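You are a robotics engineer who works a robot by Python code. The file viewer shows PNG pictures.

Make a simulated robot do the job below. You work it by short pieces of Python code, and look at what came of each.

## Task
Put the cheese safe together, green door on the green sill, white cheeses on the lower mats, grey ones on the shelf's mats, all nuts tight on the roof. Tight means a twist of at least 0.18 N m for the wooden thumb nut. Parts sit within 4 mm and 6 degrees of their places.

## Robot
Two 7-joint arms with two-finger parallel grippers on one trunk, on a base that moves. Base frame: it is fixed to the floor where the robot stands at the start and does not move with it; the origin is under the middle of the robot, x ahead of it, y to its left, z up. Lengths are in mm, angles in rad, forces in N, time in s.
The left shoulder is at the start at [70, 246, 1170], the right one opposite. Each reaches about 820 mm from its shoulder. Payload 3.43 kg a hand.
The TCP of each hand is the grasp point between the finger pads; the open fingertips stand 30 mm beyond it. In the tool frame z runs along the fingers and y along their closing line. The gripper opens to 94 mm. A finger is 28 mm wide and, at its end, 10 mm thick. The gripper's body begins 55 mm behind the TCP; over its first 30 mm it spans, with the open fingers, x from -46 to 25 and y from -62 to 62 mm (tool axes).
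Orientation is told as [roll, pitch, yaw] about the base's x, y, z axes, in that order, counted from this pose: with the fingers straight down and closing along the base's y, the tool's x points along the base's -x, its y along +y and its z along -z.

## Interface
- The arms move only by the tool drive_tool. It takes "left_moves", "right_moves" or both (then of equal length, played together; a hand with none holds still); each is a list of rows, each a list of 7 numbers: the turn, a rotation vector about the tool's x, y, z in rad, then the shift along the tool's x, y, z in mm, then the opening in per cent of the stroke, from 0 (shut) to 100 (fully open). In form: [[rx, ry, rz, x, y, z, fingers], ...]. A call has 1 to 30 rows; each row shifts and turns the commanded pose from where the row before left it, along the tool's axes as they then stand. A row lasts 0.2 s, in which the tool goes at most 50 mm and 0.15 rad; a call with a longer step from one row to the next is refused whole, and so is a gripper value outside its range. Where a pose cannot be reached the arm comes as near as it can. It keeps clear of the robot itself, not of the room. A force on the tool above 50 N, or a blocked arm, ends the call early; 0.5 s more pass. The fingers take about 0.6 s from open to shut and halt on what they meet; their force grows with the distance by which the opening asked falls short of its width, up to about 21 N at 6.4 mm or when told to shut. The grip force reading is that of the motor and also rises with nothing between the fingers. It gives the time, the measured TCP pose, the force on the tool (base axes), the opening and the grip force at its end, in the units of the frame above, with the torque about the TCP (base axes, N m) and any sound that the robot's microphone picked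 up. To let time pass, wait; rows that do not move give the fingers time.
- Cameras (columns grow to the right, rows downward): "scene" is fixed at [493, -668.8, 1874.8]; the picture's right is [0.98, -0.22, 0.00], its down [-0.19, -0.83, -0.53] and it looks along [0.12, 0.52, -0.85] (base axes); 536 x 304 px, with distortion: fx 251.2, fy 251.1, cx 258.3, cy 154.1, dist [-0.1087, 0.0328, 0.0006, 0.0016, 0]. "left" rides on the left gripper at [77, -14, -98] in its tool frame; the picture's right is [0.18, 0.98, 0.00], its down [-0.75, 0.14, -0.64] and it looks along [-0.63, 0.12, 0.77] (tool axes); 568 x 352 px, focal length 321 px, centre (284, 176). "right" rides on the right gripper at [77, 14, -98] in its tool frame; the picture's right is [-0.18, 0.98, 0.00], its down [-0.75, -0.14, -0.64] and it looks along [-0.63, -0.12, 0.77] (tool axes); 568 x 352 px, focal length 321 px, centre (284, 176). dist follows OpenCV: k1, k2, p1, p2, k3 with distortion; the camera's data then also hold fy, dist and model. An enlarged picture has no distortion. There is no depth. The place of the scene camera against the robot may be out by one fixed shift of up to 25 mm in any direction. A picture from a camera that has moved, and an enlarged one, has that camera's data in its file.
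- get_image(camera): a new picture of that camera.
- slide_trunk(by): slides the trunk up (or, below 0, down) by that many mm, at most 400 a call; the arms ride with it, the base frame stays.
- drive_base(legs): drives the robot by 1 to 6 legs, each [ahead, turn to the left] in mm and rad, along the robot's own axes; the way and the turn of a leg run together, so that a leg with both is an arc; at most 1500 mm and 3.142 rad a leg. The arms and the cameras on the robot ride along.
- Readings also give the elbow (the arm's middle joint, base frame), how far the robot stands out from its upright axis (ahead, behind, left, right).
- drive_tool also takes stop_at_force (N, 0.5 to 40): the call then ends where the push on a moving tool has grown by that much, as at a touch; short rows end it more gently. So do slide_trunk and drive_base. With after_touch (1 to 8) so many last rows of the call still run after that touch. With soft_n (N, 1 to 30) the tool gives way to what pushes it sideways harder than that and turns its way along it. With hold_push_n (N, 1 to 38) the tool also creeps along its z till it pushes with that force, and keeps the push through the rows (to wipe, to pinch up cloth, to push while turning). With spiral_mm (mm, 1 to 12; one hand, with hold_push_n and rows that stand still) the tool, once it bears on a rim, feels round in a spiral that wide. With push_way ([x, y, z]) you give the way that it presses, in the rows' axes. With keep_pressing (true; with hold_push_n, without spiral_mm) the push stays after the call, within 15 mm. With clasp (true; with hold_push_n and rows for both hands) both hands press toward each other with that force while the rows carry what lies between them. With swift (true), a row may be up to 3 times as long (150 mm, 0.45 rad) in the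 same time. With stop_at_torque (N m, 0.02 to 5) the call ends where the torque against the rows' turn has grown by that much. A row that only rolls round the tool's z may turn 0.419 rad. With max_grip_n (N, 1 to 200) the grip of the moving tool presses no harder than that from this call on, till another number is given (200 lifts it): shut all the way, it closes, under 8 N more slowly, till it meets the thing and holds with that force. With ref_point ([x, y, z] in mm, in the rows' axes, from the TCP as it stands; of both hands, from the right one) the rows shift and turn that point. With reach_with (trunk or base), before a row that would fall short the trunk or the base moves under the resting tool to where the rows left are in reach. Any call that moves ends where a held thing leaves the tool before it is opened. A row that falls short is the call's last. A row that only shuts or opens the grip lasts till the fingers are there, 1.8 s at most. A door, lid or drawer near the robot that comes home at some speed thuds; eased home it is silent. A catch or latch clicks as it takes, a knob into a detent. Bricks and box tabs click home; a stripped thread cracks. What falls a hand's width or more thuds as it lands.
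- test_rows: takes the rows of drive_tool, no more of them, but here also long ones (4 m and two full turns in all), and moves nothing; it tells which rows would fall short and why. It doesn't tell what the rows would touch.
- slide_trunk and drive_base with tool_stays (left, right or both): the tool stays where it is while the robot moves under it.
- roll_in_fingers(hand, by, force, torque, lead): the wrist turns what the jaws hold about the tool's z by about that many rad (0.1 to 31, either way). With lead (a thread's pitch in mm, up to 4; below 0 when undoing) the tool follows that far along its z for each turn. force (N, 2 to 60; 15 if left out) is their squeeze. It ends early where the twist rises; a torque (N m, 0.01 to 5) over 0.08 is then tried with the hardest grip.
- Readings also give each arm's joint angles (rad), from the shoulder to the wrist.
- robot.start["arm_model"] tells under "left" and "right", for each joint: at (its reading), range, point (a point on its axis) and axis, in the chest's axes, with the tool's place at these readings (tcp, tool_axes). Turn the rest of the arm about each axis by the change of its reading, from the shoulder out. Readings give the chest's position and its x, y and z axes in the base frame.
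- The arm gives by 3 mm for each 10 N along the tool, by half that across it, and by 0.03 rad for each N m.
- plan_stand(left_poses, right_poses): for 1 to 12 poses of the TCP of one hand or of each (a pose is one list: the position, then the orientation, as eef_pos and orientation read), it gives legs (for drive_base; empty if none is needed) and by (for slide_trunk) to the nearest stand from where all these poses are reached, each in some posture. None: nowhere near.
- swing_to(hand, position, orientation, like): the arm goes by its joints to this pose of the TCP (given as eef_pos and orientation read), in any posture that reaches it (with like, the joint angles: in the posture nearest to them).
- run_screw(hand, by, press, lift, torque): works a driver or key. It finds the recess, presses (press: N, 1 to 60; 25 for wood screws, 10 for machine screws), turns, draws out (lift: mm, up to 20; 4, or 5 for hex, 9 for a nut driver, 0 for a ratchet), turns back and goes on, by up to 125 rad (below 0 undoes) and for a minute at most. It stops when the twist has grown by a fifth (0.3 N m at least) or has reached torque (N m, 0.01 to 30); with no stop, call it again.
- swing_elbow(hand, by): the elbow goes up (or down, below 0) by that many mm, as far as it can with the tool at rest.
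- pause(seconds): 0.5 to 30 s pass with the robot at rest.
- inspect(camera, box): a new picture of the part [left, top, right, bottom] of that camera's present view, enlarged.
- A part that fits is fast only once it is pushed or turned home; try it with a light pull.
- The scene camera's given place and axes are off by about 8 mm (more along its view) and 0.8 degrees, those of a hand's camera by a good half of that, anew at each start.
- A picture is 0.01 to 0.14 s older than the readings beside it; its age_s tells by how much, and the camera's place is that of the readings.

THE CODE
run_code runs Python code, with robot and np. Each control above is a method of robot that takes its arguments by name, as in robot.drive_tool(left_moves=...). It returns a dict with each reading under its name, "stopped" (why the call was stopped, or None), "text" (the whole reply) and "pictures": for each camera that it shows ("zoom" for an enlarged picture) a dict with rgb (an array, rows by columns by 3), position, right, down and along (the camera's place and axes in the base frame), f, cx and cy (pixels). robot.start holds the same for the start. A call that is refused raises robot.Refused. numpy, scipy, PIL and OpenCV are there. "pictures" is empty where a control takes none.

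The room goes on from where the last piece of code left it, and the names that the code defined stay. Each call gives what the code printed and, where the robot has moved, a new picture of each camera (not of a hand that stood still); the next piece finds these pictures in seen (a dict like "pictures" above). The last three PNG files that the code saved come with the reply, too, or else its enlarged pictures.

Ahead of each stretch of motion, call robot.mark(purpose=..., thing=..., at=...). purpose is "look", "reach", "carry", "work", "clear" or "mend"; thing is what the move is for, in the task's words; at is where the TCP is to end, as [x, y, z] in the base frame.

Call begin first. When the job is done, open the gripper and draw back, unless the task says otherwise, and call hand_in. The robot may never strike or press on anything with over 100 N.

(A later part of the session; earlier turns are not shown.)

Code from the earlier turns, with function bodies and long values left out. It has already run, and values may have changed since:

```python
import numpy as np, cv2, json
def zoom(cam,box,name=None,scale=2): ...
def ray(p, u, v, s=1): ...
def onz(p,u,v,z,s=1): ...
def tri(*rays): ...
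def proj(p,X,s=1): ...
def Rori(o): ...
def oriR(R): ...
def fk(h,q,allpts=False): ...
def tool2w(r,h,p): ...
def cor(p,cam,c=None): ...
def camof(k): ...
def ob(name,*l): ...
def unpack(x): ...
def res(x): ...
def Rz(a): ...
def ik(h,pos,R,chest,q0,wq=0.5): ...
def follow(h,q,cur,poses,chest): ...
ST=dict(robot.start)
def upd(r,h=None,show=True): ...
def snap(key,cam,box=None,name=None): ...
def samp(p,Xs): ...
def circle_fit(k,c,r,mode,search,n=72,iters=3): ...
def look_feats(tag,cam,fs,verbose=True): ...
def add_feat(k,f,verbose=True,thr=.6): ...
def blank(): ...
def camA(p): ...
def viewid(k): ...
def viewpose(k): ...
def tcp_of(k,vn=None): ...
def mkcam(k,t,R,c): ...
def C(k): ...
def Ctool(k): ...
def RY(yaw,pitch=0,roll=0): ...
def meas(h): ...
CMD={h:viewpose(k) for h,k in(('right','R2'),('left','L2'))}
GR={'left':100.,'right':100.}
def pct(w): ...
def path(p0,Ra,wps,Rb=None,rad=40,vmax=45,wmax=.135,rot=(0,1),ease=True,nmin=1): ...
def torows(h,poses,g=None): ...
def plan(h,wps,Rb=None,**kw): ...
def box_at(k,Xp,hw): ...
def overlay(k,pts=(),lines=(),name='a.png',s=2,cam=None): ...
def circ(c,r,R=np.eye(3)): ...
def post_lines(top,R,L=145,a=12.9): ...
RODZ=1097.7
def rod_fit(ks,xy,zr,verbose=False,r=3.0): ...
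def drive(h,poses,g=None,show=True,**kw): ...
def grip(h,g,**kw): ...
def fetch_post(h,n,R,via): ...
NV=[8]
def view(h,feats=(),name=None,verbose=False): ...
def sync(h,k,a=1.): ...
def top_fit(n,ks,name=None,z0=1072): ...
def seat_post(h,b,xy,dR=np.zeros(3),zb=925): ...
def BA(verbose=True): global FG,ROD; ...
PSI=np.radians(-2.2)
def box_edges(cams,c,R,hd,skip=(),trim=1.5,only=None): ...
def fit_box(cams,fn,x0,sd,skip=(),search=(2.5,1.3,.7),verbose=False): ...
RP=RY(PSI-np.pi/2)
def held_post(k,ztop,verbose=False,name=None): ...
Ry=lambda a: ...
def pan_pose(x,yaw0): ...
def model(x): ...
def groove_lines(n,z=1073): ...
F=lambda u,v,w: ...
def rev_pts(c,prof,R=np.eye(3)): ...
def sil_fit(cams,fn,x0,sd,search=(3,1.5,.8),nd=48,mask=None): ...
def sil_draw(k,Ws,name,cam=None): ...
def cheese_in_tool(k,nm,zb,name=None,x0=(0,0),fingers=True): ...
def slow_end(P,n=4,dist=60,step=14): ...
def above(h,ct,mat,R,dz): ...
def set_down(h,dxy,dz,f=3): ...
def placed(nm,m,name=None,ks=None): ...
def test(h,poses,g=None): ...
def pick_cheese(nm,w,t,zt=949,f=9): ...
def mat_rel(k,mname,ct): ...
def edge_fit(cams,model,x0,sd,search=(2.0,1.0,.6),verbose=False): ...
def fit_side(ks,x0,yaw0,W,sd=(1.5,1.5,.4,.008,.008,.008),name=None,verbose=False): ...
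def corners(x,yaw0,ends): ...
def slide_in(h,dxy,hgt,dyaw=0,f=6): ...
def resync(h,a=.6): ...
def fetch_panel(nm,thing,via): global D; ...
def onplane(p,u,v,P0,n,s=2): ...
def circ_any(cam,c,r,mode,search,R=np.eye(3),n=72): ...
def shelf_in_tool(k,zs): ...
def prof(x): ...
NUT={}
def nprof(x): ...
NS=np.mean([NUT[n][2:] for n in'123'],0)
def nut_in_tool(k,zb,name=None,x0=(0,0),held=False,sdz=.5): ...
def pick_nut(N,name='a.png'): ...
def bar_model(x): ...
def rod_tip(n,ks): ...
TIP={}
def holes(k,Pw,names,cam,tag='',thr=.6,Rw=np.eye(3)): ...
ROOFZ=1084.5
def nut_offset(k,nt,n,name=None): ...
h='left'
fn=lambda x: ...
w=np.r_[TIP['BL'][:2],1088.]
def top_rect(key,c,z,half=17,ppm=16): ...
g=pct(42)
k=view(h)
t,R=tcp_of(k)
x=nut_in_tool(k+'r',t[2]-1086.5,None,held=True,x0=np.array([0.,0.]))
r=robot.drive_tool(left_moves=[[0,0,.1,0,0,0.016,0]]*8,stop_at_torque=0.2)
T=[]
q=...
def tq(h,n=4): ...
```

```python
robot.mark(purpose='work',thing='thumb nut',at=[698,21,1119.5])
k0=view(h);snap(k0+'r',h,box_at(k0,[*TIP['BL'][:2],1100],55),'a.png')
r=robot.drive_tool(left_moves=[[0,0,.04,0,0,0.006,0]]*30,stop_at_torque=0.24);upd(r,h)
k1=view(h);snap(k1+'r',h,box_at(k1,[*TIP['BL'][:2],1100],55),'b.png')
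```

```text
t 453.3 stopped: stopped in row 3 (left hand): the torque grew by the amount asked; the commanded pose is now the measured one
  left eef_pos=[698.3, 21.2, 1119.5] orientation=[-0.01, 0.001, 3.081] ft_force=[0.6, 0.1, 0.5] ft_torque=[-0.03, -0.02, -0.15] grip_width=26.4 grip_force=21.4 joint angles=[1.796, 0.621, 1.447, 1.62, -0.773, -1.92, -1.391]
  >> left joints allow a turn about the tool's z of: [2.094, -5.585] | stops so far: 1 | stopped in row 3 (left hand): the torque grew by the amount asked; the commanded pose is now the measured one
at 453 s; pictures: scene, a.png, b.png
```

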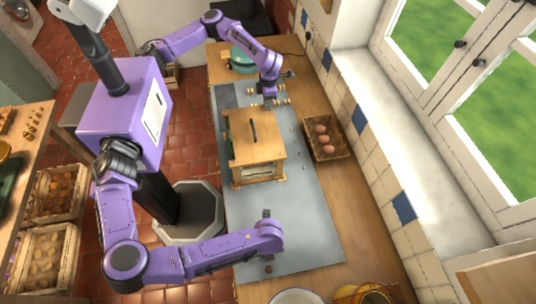

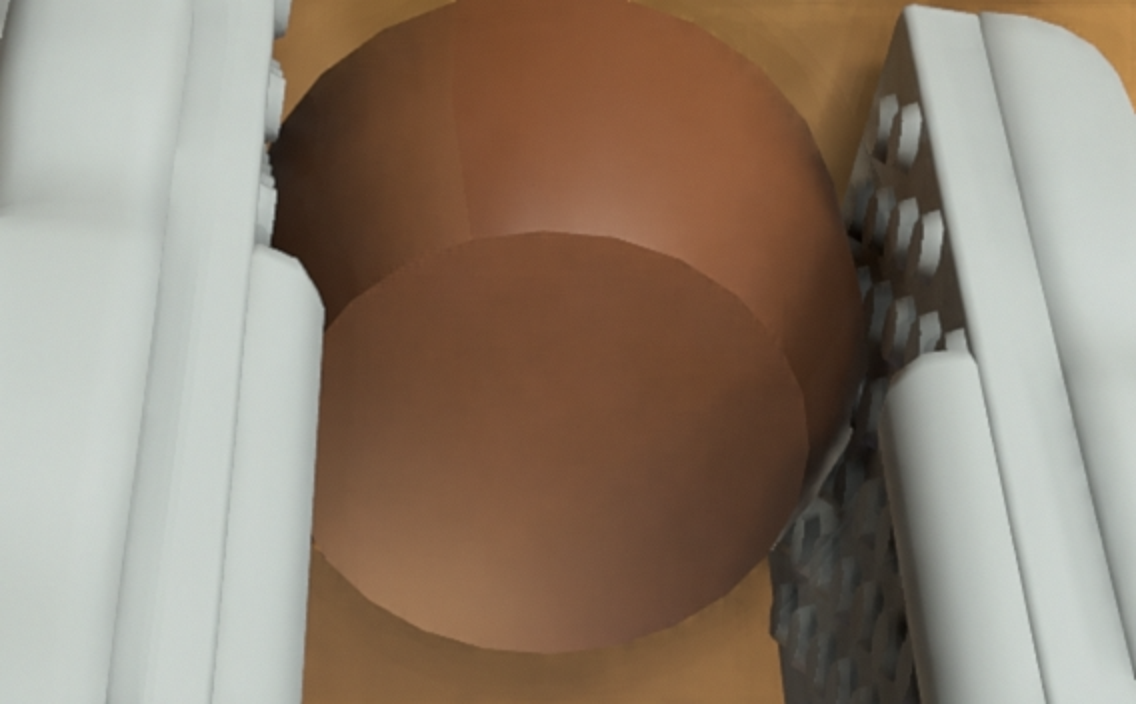

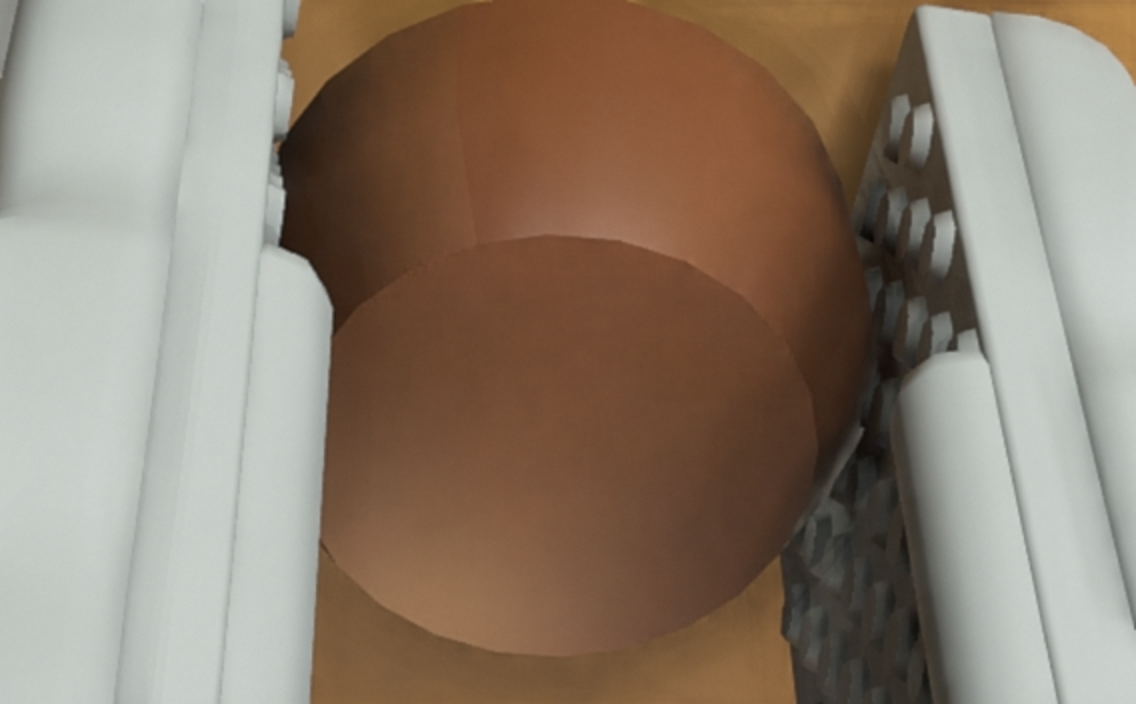

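```python
def onz(cam,u,v,z):
    d=cam['along']+cam['right']*(u-cam['cx'])/cam['f']+cam['down']*(v-cam['cy'])/cam['f'];return cam['position']+d*(z-cam['position'][2])/d[2]
cc=onz(C('L91r'),88,287,ROOFZ);print(cc)
ex=np.array([np.cos(PSI),np.sin(PSI),0]);ey=np.array([-np.sin(PSI),np.cos(PSI),0])
def vis(cam,P):return True
res={}
def roofm(x,segs):
    c=np.r_[x[:2],ROOFZ];ex=np.array([np.cos(x[2]),np.sin(x[2]),0]);ey=np.array([-ex[1],ex[0],0])
    return [(0,c-(ex if s=='x' else ey)*a,c-(ex if s=='x' else ey)*b) for s,a,b in segs]
for kk,segs in {'L89':[('x',50,130),('y',25,120)],'L90':[('x',22,34),('y',30,120)],'L91':[('x',55,130),('y',40,120)],'L92':[('x',2,12),('y',30,120)],'L94':[('x',2,6),('y',30,120)]}.items():
    cam=C(kk);x,e=edge_fit([cam],lambda x:roofm(x,segs),[*cc[:2],PSI],[2,2,.004],search=(2.5,1.2,.8));print(kk,x,e)
    res[kk]=x
    overlay(kk,lines=[[m[1],m[2]] for m in roofm(x,segs)],name={'L90':'a.png','L91':'b.png','L92':'c.png'}.get(kk,'/tmp/x.png'))
```

```text
[ 717.79   40.82 1084.5 ]
L89 [717.14  39.71  -0.04] [0.24 0.42 0.  ]
L90 [716.59  38.6   -0.04] [0.24 0.27 0.  ]
L91 [717.93  40.26  -0.04] [0.25 0.37 0.  ]
L92 [718.24  41.36  -0.04] [0.25 0.11 0.  ]
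L94 [717.77  40.61  -0.04] [0.24 0.12 0.  ]
at 453 s; pictures: b.png, c.png, x.png
```

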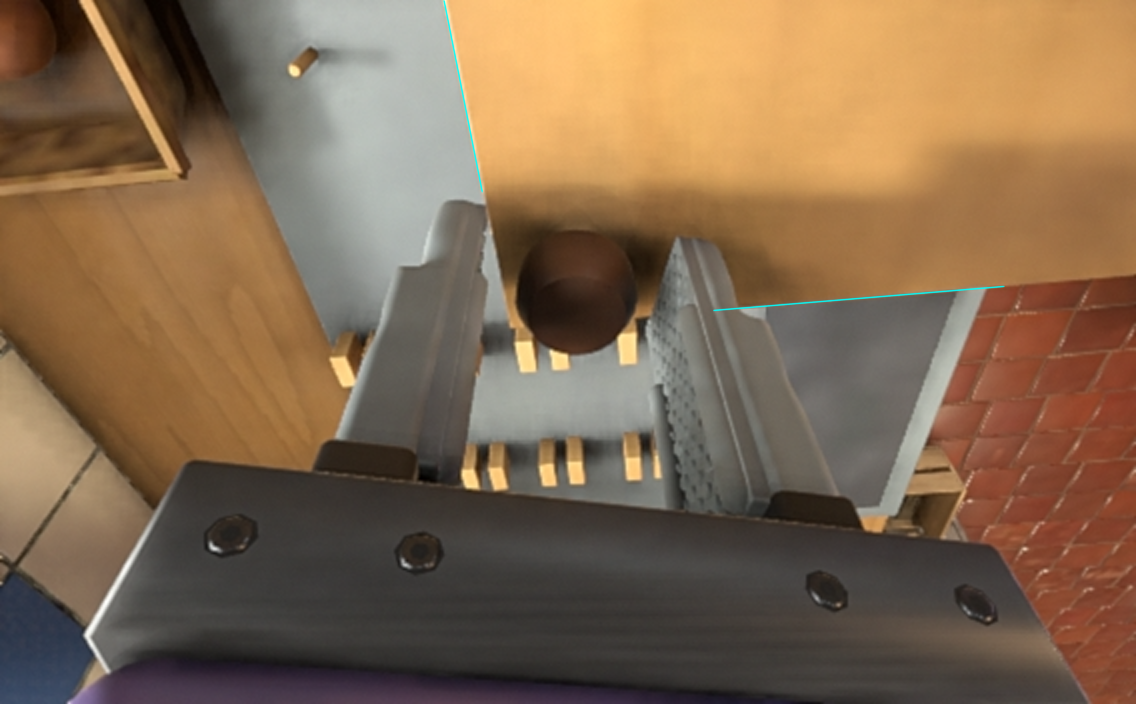

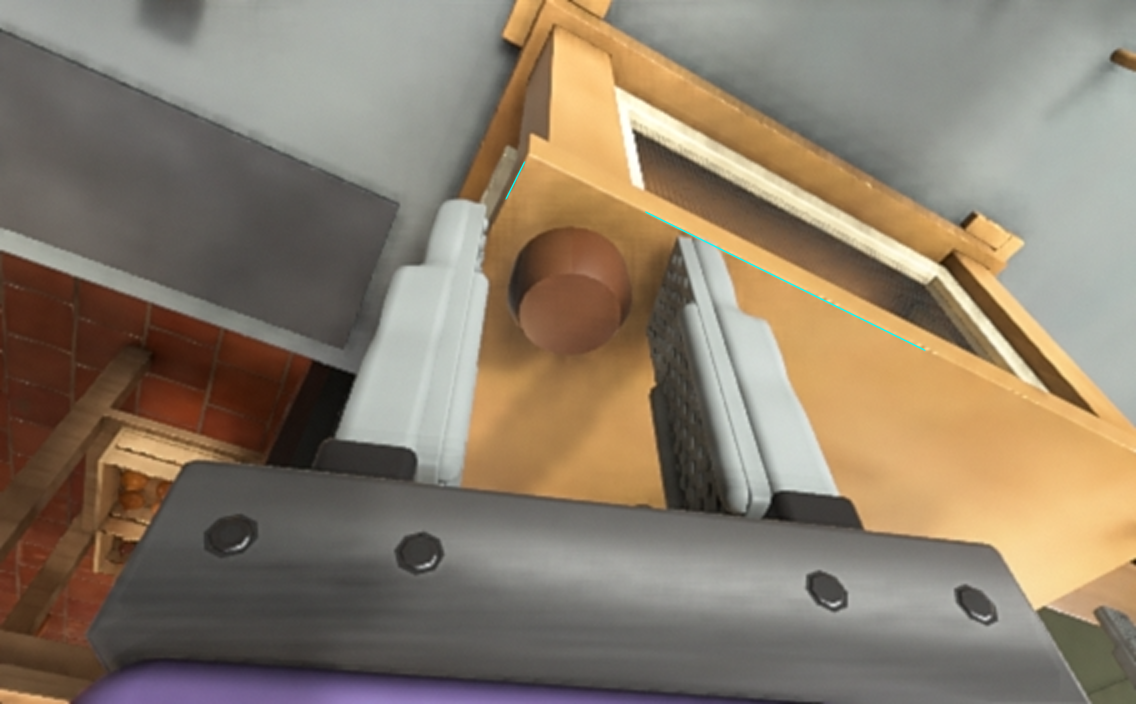

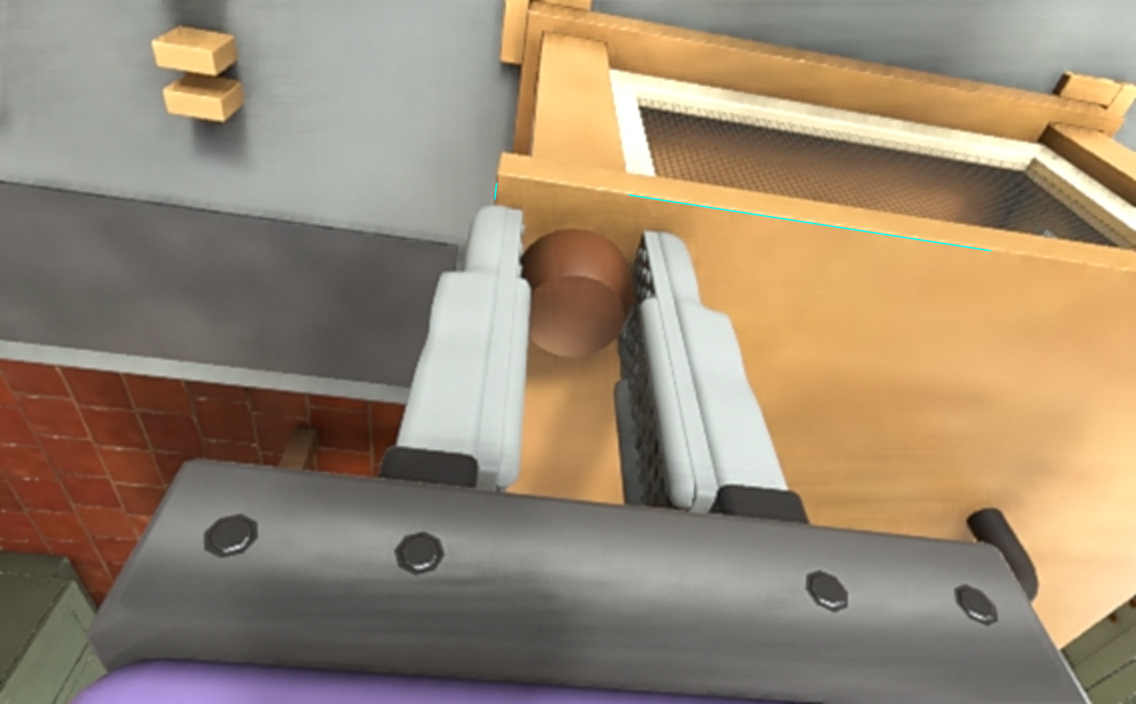

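```python
for zb in [1084.5,1085.5,1086.5,1087.5]:
    out=[]
    for kk in ['L91','L92','L94']:
        cam=C(kk+'r');f2=lambda x:rev_pts([x[0],x[1],zb],nprof(NS))
        n0=onz(cam,*proj(cam,np.r_[697.6,21.3,1098.]),zb+11.5)
        cu=proj(cam,np.r_[697.6,21.3,1098.])[0];hw=cam['f']*11/145
        y,e,nn=sil_fit([cam],f2,n0[:2],[3,3],search=(2.5,1.2,.6),nd=72,mask=(lambda ci,q:abs(q[0]-cu)<hw) if kk=='L94' else None)
        out.append(res[kk][:2]-y)
    cs=C('Sn3');cu=proj(cs,w+[0,0,12]);f2=lambda x:rev_pts([x[0],x[1],zb],nprof(NS))
    y,e,nn=sil_fit([cs],f2,np.r_[697,21+(1086.7-zb)],[3,3],search=(2.5,1.2,.6),nd=72)
    x,e=edge_fit([cs],lambda x:roofm(x,[('x',34,40),('x',55,110),('y',3,12),('y',25,60)]),[717,40,PSI],[2,2,.004],search=(2.5,1.2,.8))
    out.append(x[:2]-y)
    print(zb,np.round(out,2).tolist(),np.std(out,0))
print(x,y)
```

```text
1084.5 [[20.69, 18.49], [20.84, 20.14], [20.9, 19.74], [19.67, 18.23]] [0.5  0.81]
1085.5 [[20.69, 18.88], [19.99, 19.67], [19.87, 19.72], [19.94, 19.13]] [0.33 0.36]
1086.5 [[20.7, 19.46], [19.34, 19.37], [19.17, 19.62], [20.21, 20.05]] [0.63 0.26]
1087.5 [[20.71, 20.08], [18.71, 19.07], [18.44, 19.49], [20.44, 20.97]] [1.01 0.71]
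[717.61  41.88  -0.04] [697.17  20.9 ]
at 453 s; pictures: none, as the robot has not moved
```

```python
robot.mark(purpose='work',thing='thumb nut',at=[698,21,1119.5])
r=robot.drive_tool(left_moves=[[0,0,.04,0,0,0,0]]*3);upd(r,h)
k2=view(h);snap(k2+'r',h,box_at(k2,[*TIP['BL'][:2],1100],55),'b.png')
tq('left',3)
```

```text
t 454.3 stopped: None
  left eef_pos=[698.4, 21.2, 1119.5] orientation=[-0.005, 0.0, 2.978] ft_force=[0.0, 0.6, 1.1] ft_torque=[0.06, -0.01, 0.29] grip_width=26.8 grip_force=21.8 joint angles=[1.784, 0.623, 1.459, 1.62, -0.777, -1.929, -1.491]
  >> left joints allow a turn about the tool's z of: [2.094, -5.585] | stops so far: 1
torque z [0.13 0.08 0.  ] mean [-0.11  0.01  0.07] force [-0.73, 0.45, -0.04] yaw [-0.007, 0.001, 2.972] w 26.7
at 456 s; pictures: scene, left, b.png
```

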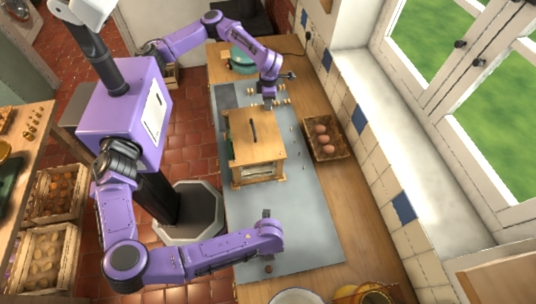

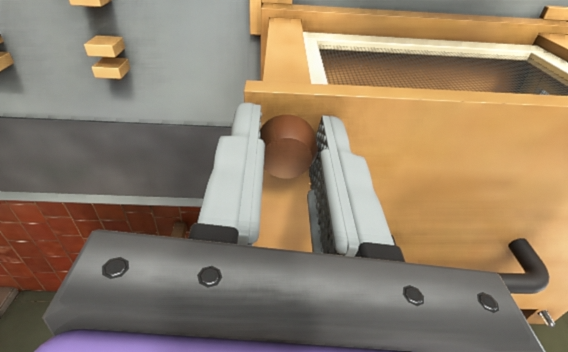

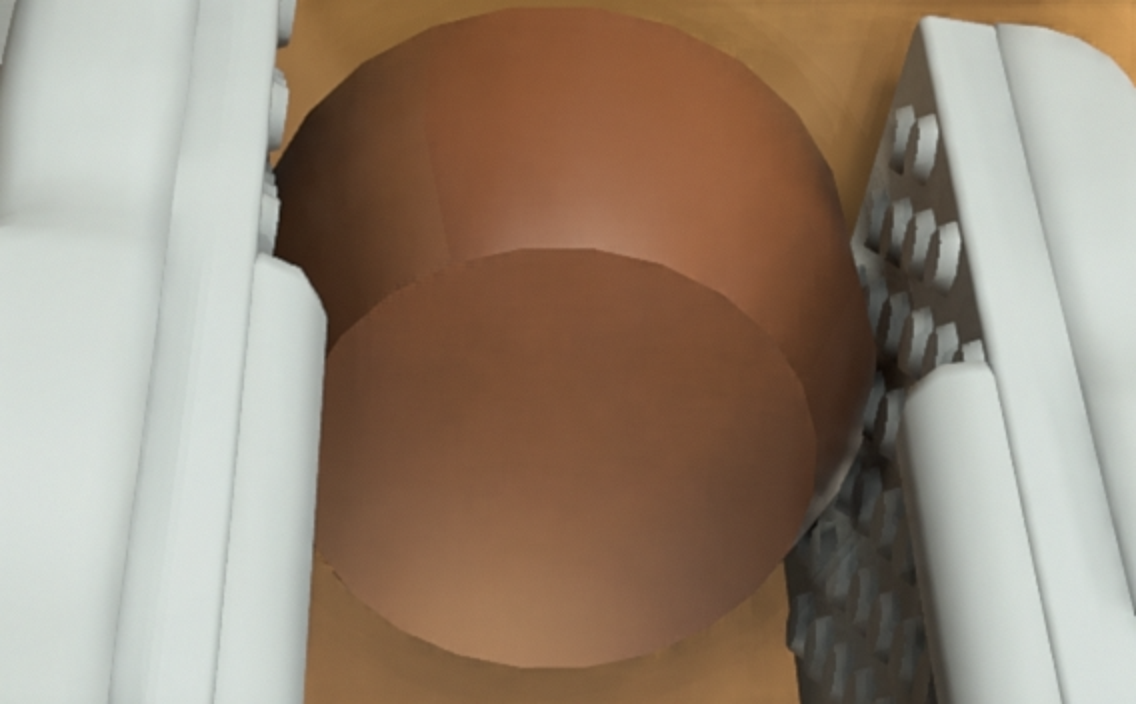

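```python
h='left';t,R=meas(h);CMD[h]=(t,R);GR[h]=0
e=np.array([690,225,1125.])
robot.mark(purpose='clear',thing='thumb nut',at=list(e))
grip(h,pct(44),show=False)
P=plan(h,[t+[0,0,45],[695,110,1165],e],RP,rad=35,vmax=40,rot=(.2,1))
test(h,P);print(len(P),[np.round(p[0]).tolist() for p in P])
drive(h,P)
k=view(h,name='a.png');snap(k+'r',h,box_at(k,[*TIP['BL'][:2],1092],45),'b.png')
```

```text
16 [[698.0, 22.0, 1140.0], [698.0, 42.0, 1163.0], [697.0, 56.0, 1165.0], [696.0, 71.0, 1165.0], [696.0, 86.0, 1165.0], [695.0, 100.0, 1163.0], [695.0, 114.0, 1161.0], [694.0, 129.0, 1158.0], [694.0, 142.0, 1154.0], [693.0, 156.0, 1149.0], [692.0, 170.0, 1144.0], [692.0, 184.0, 1139.0], [691.0, 198.0, 1135.0], [691.0, 211.0, 1130.0], [690.0, 221.0, 1126.0], [690.0, 225.0, 1125.0]]
t 460.1 stopped: None
  left eef_pos=[690.0, 224.7, 1126.7] orientation=[0.001, -0.004, -1.618] ft_force=[-0.4, -0.2, 0.3] ft_torque=[-0.03, 0.0, -0.03] grip_width=43.5 grip_force=0.0 joint angles=[2.142, 1.178, 1.089, 1.868, -0.749, -1.892, -0.173]
  >> left joints allow a turn about the tool's z of: [2.967, -4.712] | stops so far: 1
  rows 16 meas-target [ 0.  -0.3  1.7] [-4.04 -0.83 -8.8 ]
at 460 s; pictures: scene, left, a.png, b.png
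```

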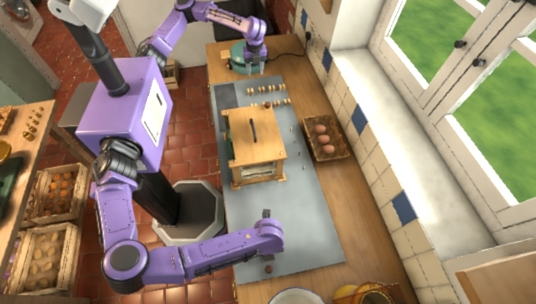

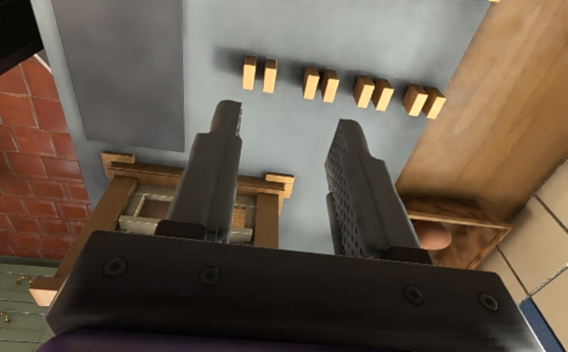

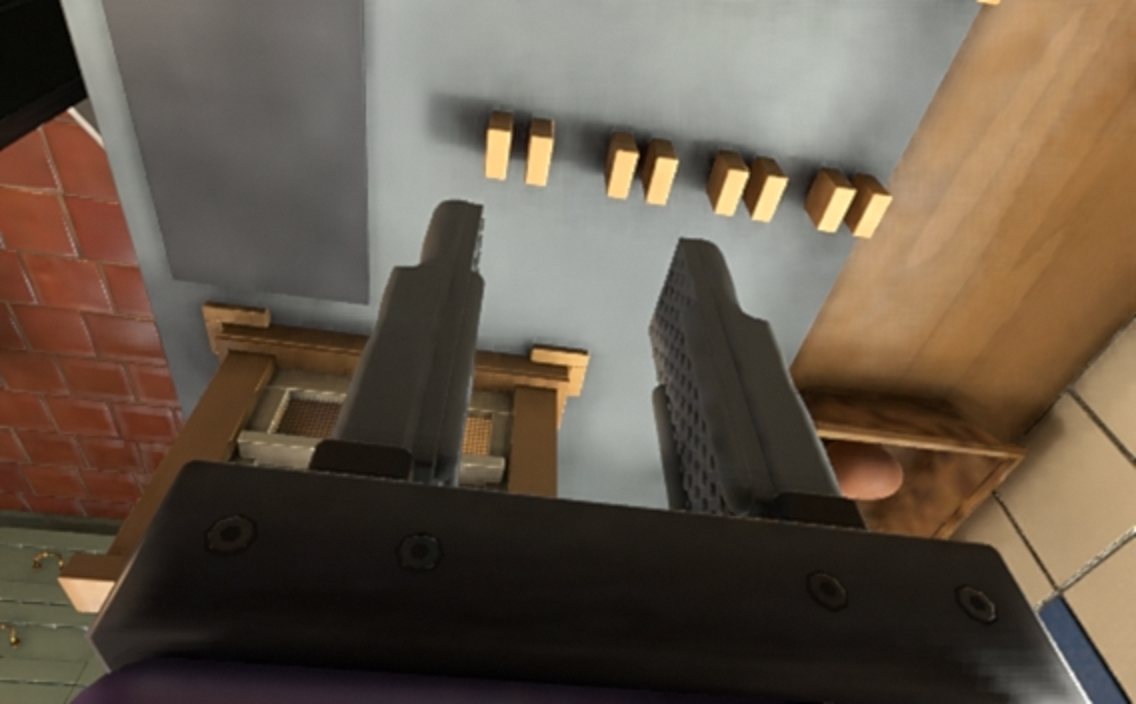

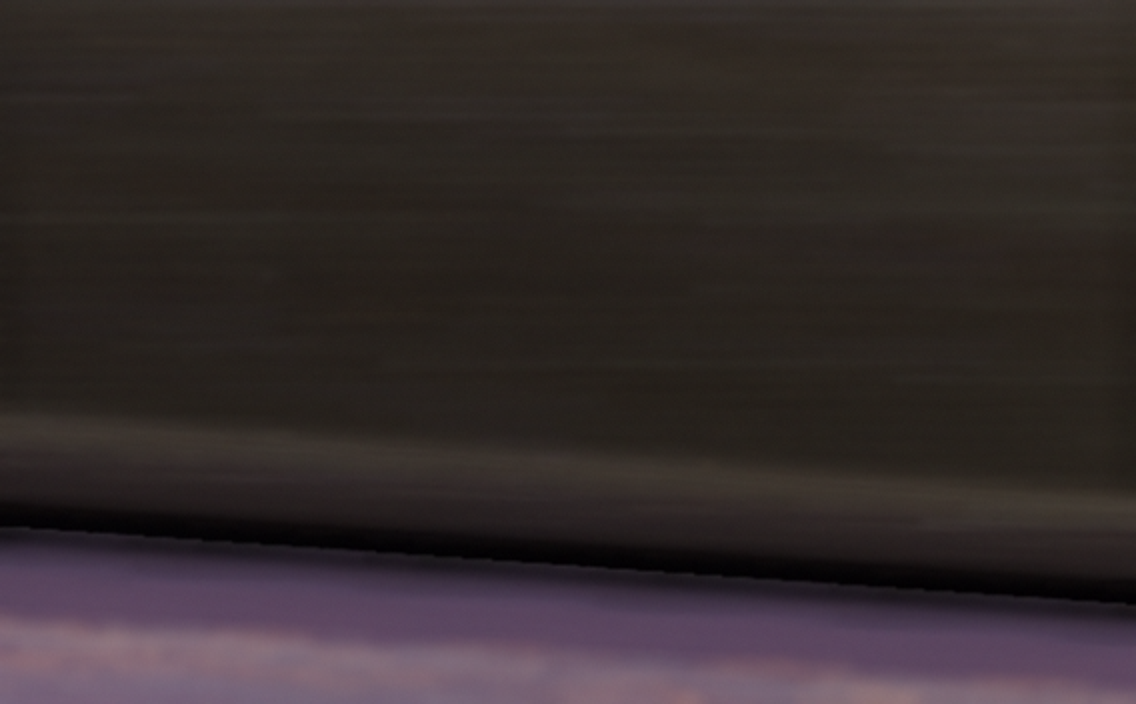

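```python
h='right'
robot.mark(purpose='reach',thing='thumb nut',at=[*NUT['2'][:2],946.5])
nt=pick_nut(NUT['2'])
e=np.r_[TIP['BR'][:2],RODZ+6]-RP@nt
c=CMD[h][0]
P=slow_end(plan(h,[c+[0,0,60],[600,-400,1130],e+[-10,-50,32],e+[0,0,24],e],RP,rad=30,vmax=45),dist=30,step=8)
test(h,P);print([np.round(p[0]).tolist() for p in P])
```

```text
nut in tool [ 0.65 -0.11 93.2   0.26] [0.24 0.09 0.5 ] 71
t 462.5 stopped: None
  right eef_pos=[562.4, -509.5, 946.0] orientation=[0.0, 0.001, -1.607] ft_force=[0.1, 0.7, 0.0] ft_torque=[0.0, -0.03, -0.03] grip_width=27.0 grip_force=20.9 joint angles=[1.948, 1.129, 0.752, 1.607, 1.37, 1.292, -1.724]
  >> right joints allow a turn about the tool's z of: [4.712, -1.222] | stops so far: 1
  rows 1 meas-target [ 0.07 -0.7   0.56] [ 1.   -0.04  2.19]
nut in tool [ 0.23  0.05 33.33  0.08] [0.32 0.22 0.49] 17
[[562.0, -509.0, 969.0], [565.0, -501.0, 1011.0], [574.0, -475.0, 1045.0], [584.0, -447.0, 1076.0], [593.0, -419.0, 1108.0], [608.0, -387.0, 1133.0], [628.0, -350.0, 1144.0], [649.0, -313.0, 1154.0], [669.0, -276.0, 1164.0], [683.0, -236.0, 1165.0], [685.0, -229.0, 1158.0], [686.0, -224.0, 1152.0], [687.0, -219.0, 1147.0], [687.0, -216.0, 1143.0], [688.0, -213.0, 1140.0], [689.0, -210.0, 1137.0]]
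at 463 s; pictures: scene, right, a.png
```

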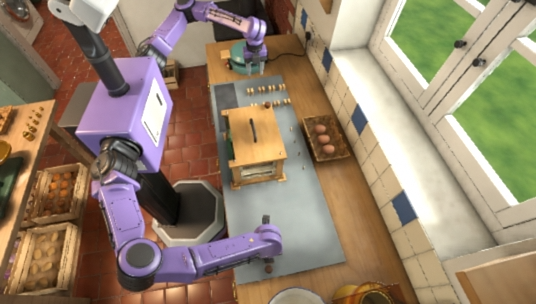

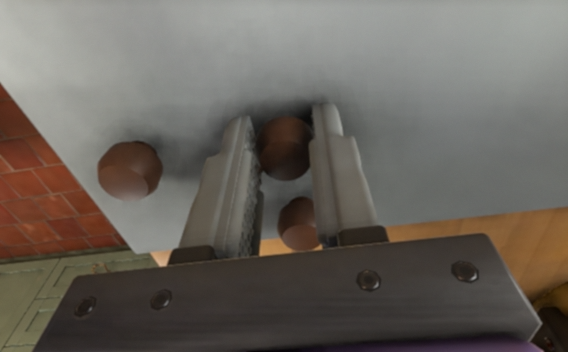

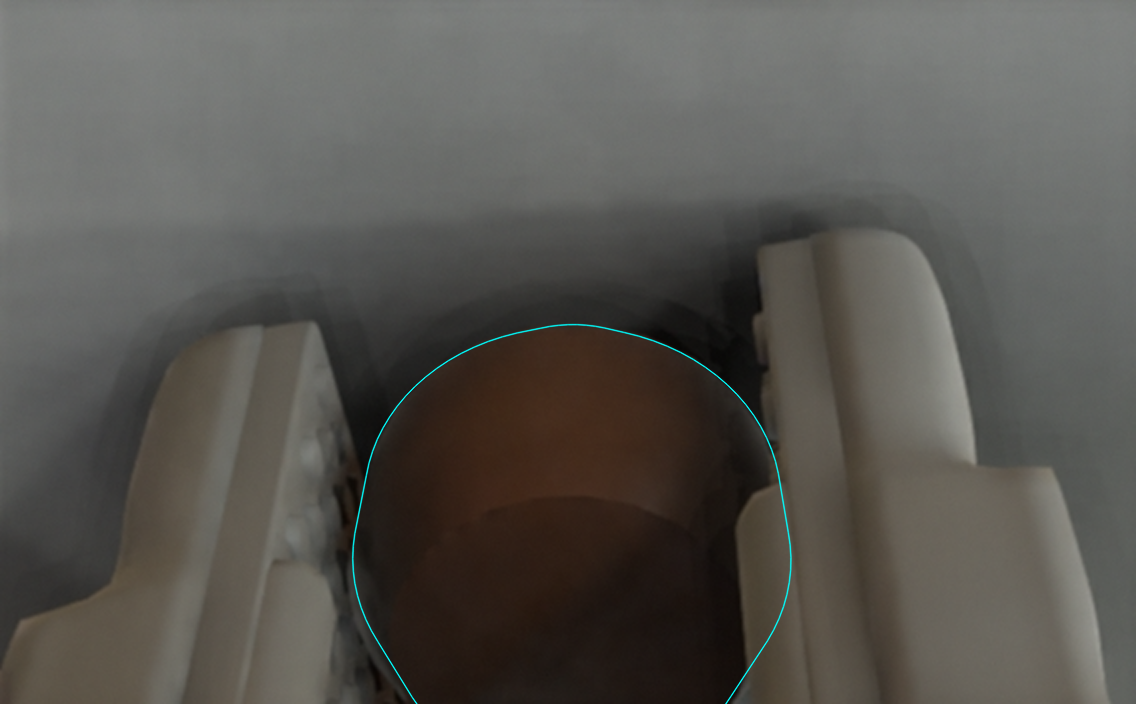

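```python
def tip_now(n,name=None):
    ks='S%d'%(100+NV[0]);NV[0]+=1;snap(ks,'scene',box_at('S2',[*TIP[n][:2],1092],7));cs=C(ks)
    fn=lambda x:rev_pts(np.r_[x[:2],RODZ],[(3,-14),(3,-1.1),(2,0)]);a=proj(cs,[*TIP[n][:2],RODZ-8]);b=proj(cs,[*TIP[n][:2],RODZ])
    x,e,nn=sil_fit([cs],fn,TIP[n][:2],[2,2],search=(2.2,1.2,.7,.5),mask=lambda ci,q:(q-a)@(b-a)>0,nd=72)
    print(n,'tip',x,'shift',x-TIP[n][:2],e,nn)
    if name: sil_draw(ks,[fn(x)],name)
    return x
for n,nm in zip(['BR','FR','FL'],['a.png','b.png','c.png']): tip_now(n,nm)
```

```text
BR tip [ 689.06 -208.89] shift [0.43 0.73] [0.12 0.12] 32
FR tip [ 519.34 -202.25] shift [0.36 0.7 ] [0.09 0.11] 36
FL tip [527.74  27.26] shift [0.23 0.62] [0.12 0.14] 31
at 463 s; pictures: a.png, b.png, c.png
```

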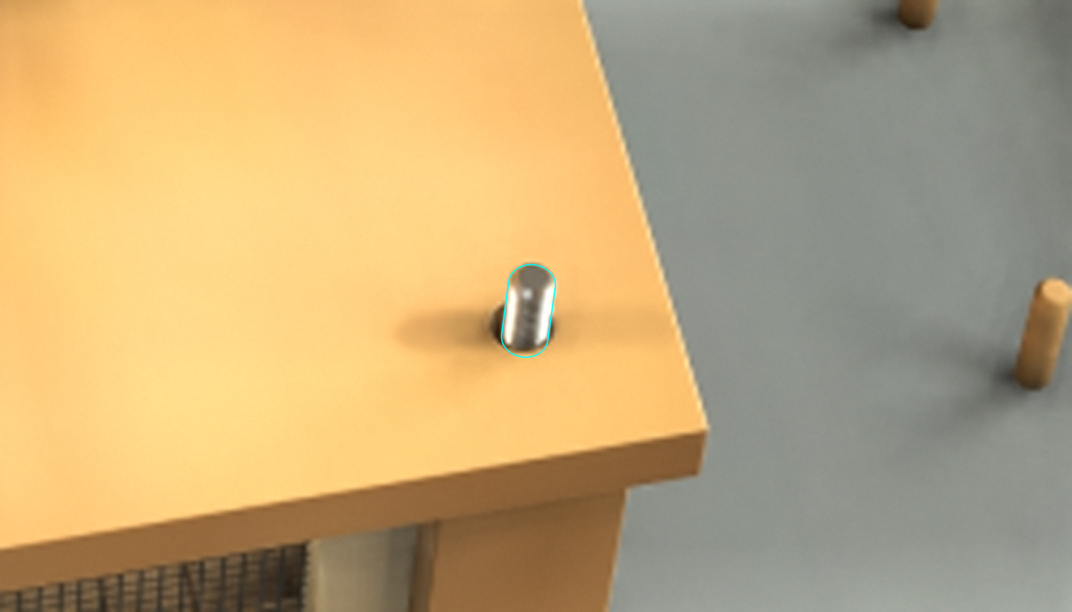

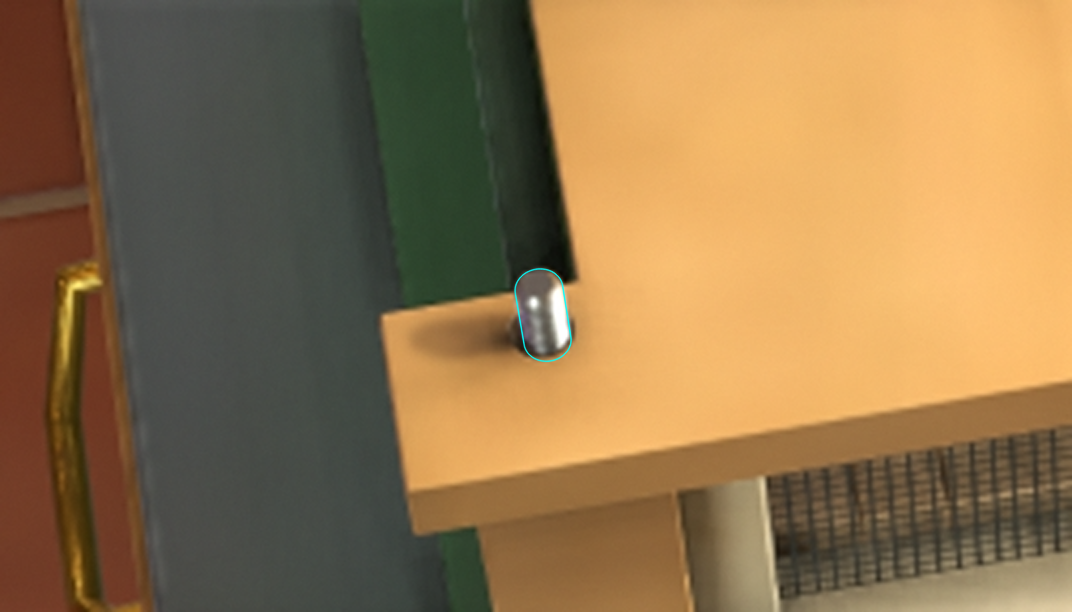

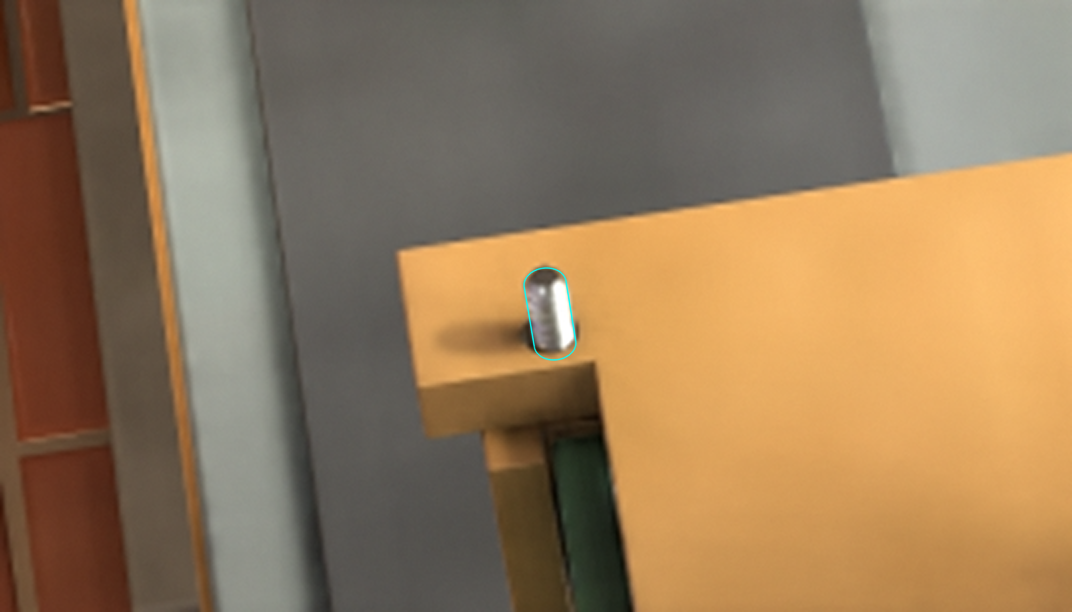

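```python
TIP['BR']=np.array([689.06,-208.89,RODZ]);TIP['FR']=np.array([519.34,-202.25,RODZ]);TIP['FL']=np.array([527.74,27.26,RODZ])
n='BR';e=np.r_[TIP[n][:2],RODZ+6]-RP@nt
c=CMD[h][0]
P=slow_end(plan(h,[c+[0,0,60],[600,-400,1130],e+[-10,-50,26],e+[0,0,20],e],RP,rad=30,vmax=45),dist=30,step=8)
test(h,P)
robot.mark(purpose='carry',thing='thumb nut',at=list(e))
drive(h,P)
k=view(h);d1,d2,w,nt=nut_offset(k,nt,n,('a.png','b.png'))
```

```text
t 466.0 stopped: None
  right eef_pos=[688.9, -208.1, 1136.8] orientation=[0.0, 0.001, -1.607] ft_force=[0.1, 0.7, -0.4] ft_torque=[0.01, -0.01, -0.01] grip_width=27.0 grip_force=20.6 joint angles=[2.061, 0.379, 1.084, 1.381, 1.571, 1.676, -1.4]
  >> right joints allow a turn about the tool's z of: [4.363, -1.571] | stops so far: 1
  rows 15 meas-target [-0.11  1.01 -0.23] [ 1.   -0.04  2.19]
nut in tool [ 0.16  0.07 33.33  0.04] [0.32 0.21 0.49] 18
hand camera: rod [ 690.16 -208.8 ] nut [ 688.74 -208.94 1103.87] rod-nut [1.42 0.14]
scene: nut [ 688.17 -208.3  1103.94] [0.28 0.32 0.5 ] 25 rod-nut [ 0.89 -0.59]
at 466 s; pictures: scene, right, a.png, b.png
```

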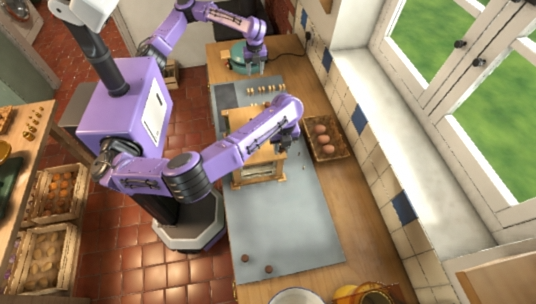

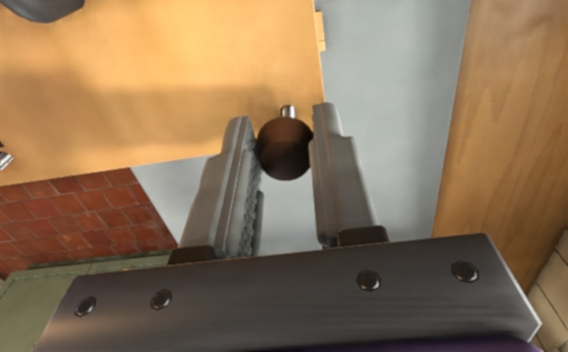

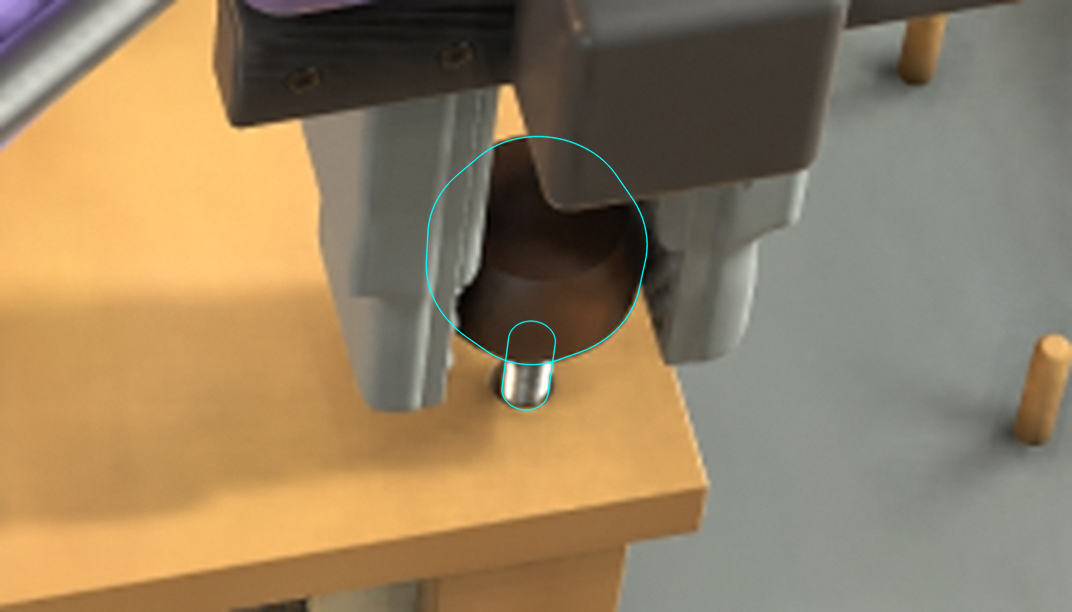

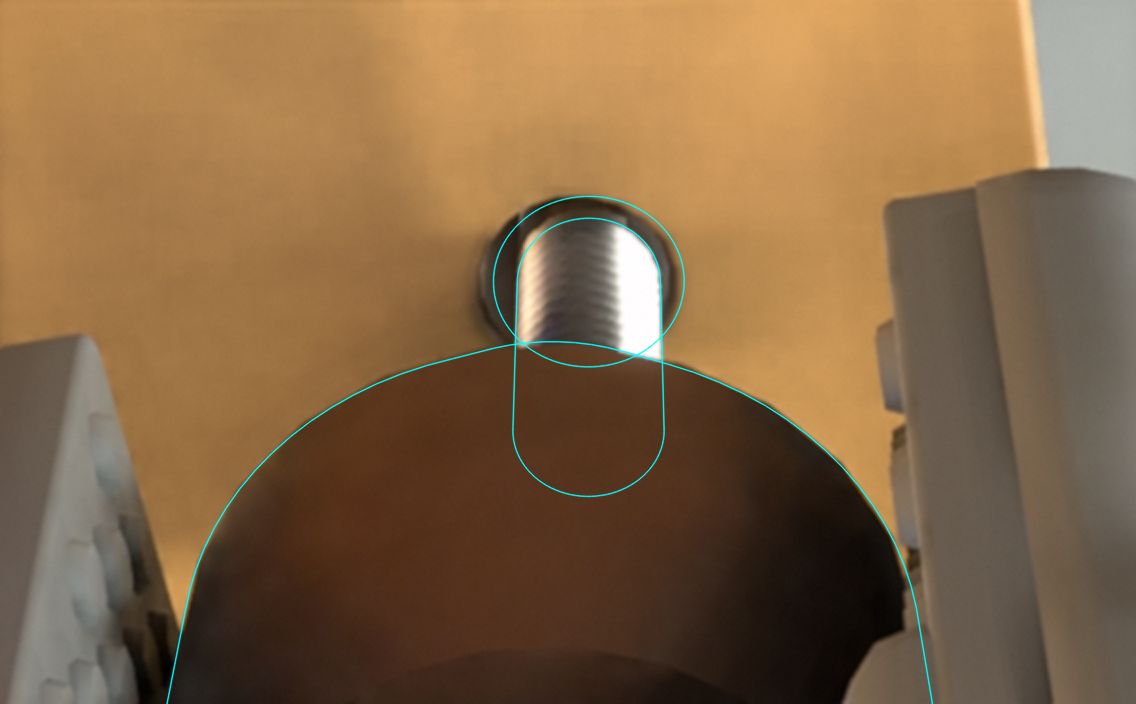

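```python
def lower_nut(d,depth=17):
    c,Q=CMD[h];a=c+np.r_[d,-2.5]
    P=[(a,Q)]+[(a-[0,0,z],Q) for z in np.arange(2.5,depth-2.4,2.5)]
    robot.mark(purpose='carry',thing='thumb nut',at=list(P[-1][0]+[0,0,4]))
    r=drive(h,P,stop_at_force=4);t,R=meas(h);print('nut bottom z',(t+R@nt)[2]);return r
r=lower_nut([1.2,-.4])
```

```text
t 468.1 stopped: stopped in row 6 (right hand): the force on the tool changed by as much as was asked; the commanded pose now lies on the row's line, as far along as the tool got
  right eef_pos=[689.0, -208.3, 1123.2] orientation=[-0.002, -0.001, -1.606] ft_force=[0.5, -0.9, 1.2] ft_torque=[0.05, 0.02, 0.05] grip_width=27.0 grip_force=20.6 joint angles=[2.035, 0.377, 1.08, 1.382, 1.566, 1.648, -1.384]
  >> right joints allow a turn about the tool's z of: [4.363, -1.571] | stops so far: 1 | stopped in row 6 (right hand): the force on the tool changed by as much as was asked; the commanded pose now lies on the row's line, as far along as the tool got
  rows 6 meas-target [-1.21  1.21  1.17] [-0.93  2.04  3.19]
nut bottom z 1089.8649069271694
at 468 s; pictures: scene, right
```

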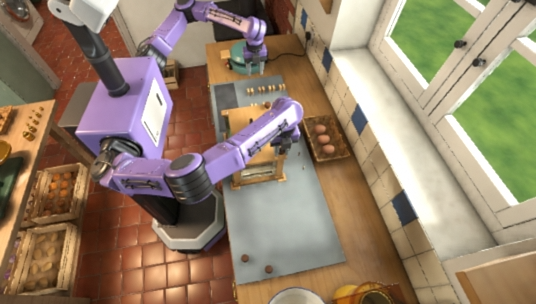

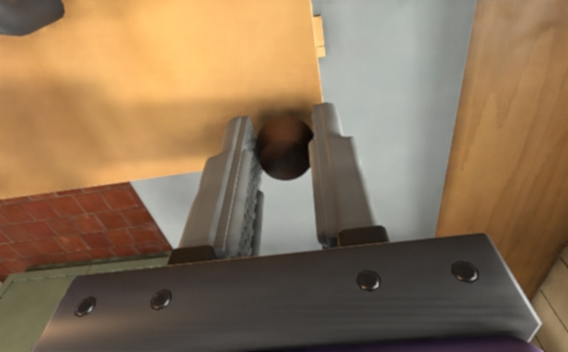

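```python
def roll_rows(a,g,vmax=.41,dz=0,dxy=(0,0)):
    """rows for a roll by a about the tool's z; the shift rides on the first, short row"""
    s=np.sign(a);a=abs(a);f=min(.14,vmax,a/2);rest=a-f;n=int(np.ceil((rest+vmax*.5)/vmax));wt=np.ones(n);wt[-1]=.5
    return [[0,0,s*f,dxy[0],dxy[1],dz,g]]+[[0,0,s*rest*q/wt.sum(),0,0,0,g] for q in wt]
def j7(h): return ST[h+'_joint angles'][6]
def brief(r,h):
    upd(r,h,False);ex=[l for l in r['text'].split('\n') if 'sound' in l or 'heard' in l or 'crack' in l or 'short' in l]
    print('t',r['t'],'pos',r[h+'_eef_pos'],'ori',r[h+'_orientation'],'F',r[h+'_ft_force'],'T',r[h+'_ft_torque'],'w',r[h+'_grip_width'],'j7',j7(h),'elbow',r[h+'_elbow'],(r['stopped'] or '')[:70],ex)
def stroke(h,a,vmax=.41,dz=None,tq_=.2):
    rows=roll_rows(a,0,vmax,a/(2*np.pi) if dz is None else dz);j0=ST[h+'_orientation'][2]
    tr=robot.test_rows(**{h+'_moves':rows})['text'];assert 'every row is in reach' in tr,tr
    r=robot.drive_tool(**{h+'_moves':rows},stop_at_torque=tq_);brief(r,h);return r
robot.mark(purpose='work',thing='thumb nut',at=[689,-208.5,1118.5])
r=stroke(h,4.0,dz=1.0);turned=4.0
k=view(h);t,R=tcp_of(k);snap(k+'r',h,box_at(k,[*TIP[n][:2],1100],55),'b.png');nut_in_tool(k+'r',nt[2],None,held=True)
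```

```text
t 470.7 pos [688.9, -208.5, 1121.9] ori [0.001, -0.001, 0.673] F [0.3, 1.6, 0.7] T [0.03, 0.02, 0.0] w 27.0 j7 2.621 elbow [409.6, -388.6, 1360.6]  []
nut in tool [ 0.09  0.02 33.23  0.33] [0.37 0.16 0.51] 27
at 471 s; pictures: scene, right, b.png
```

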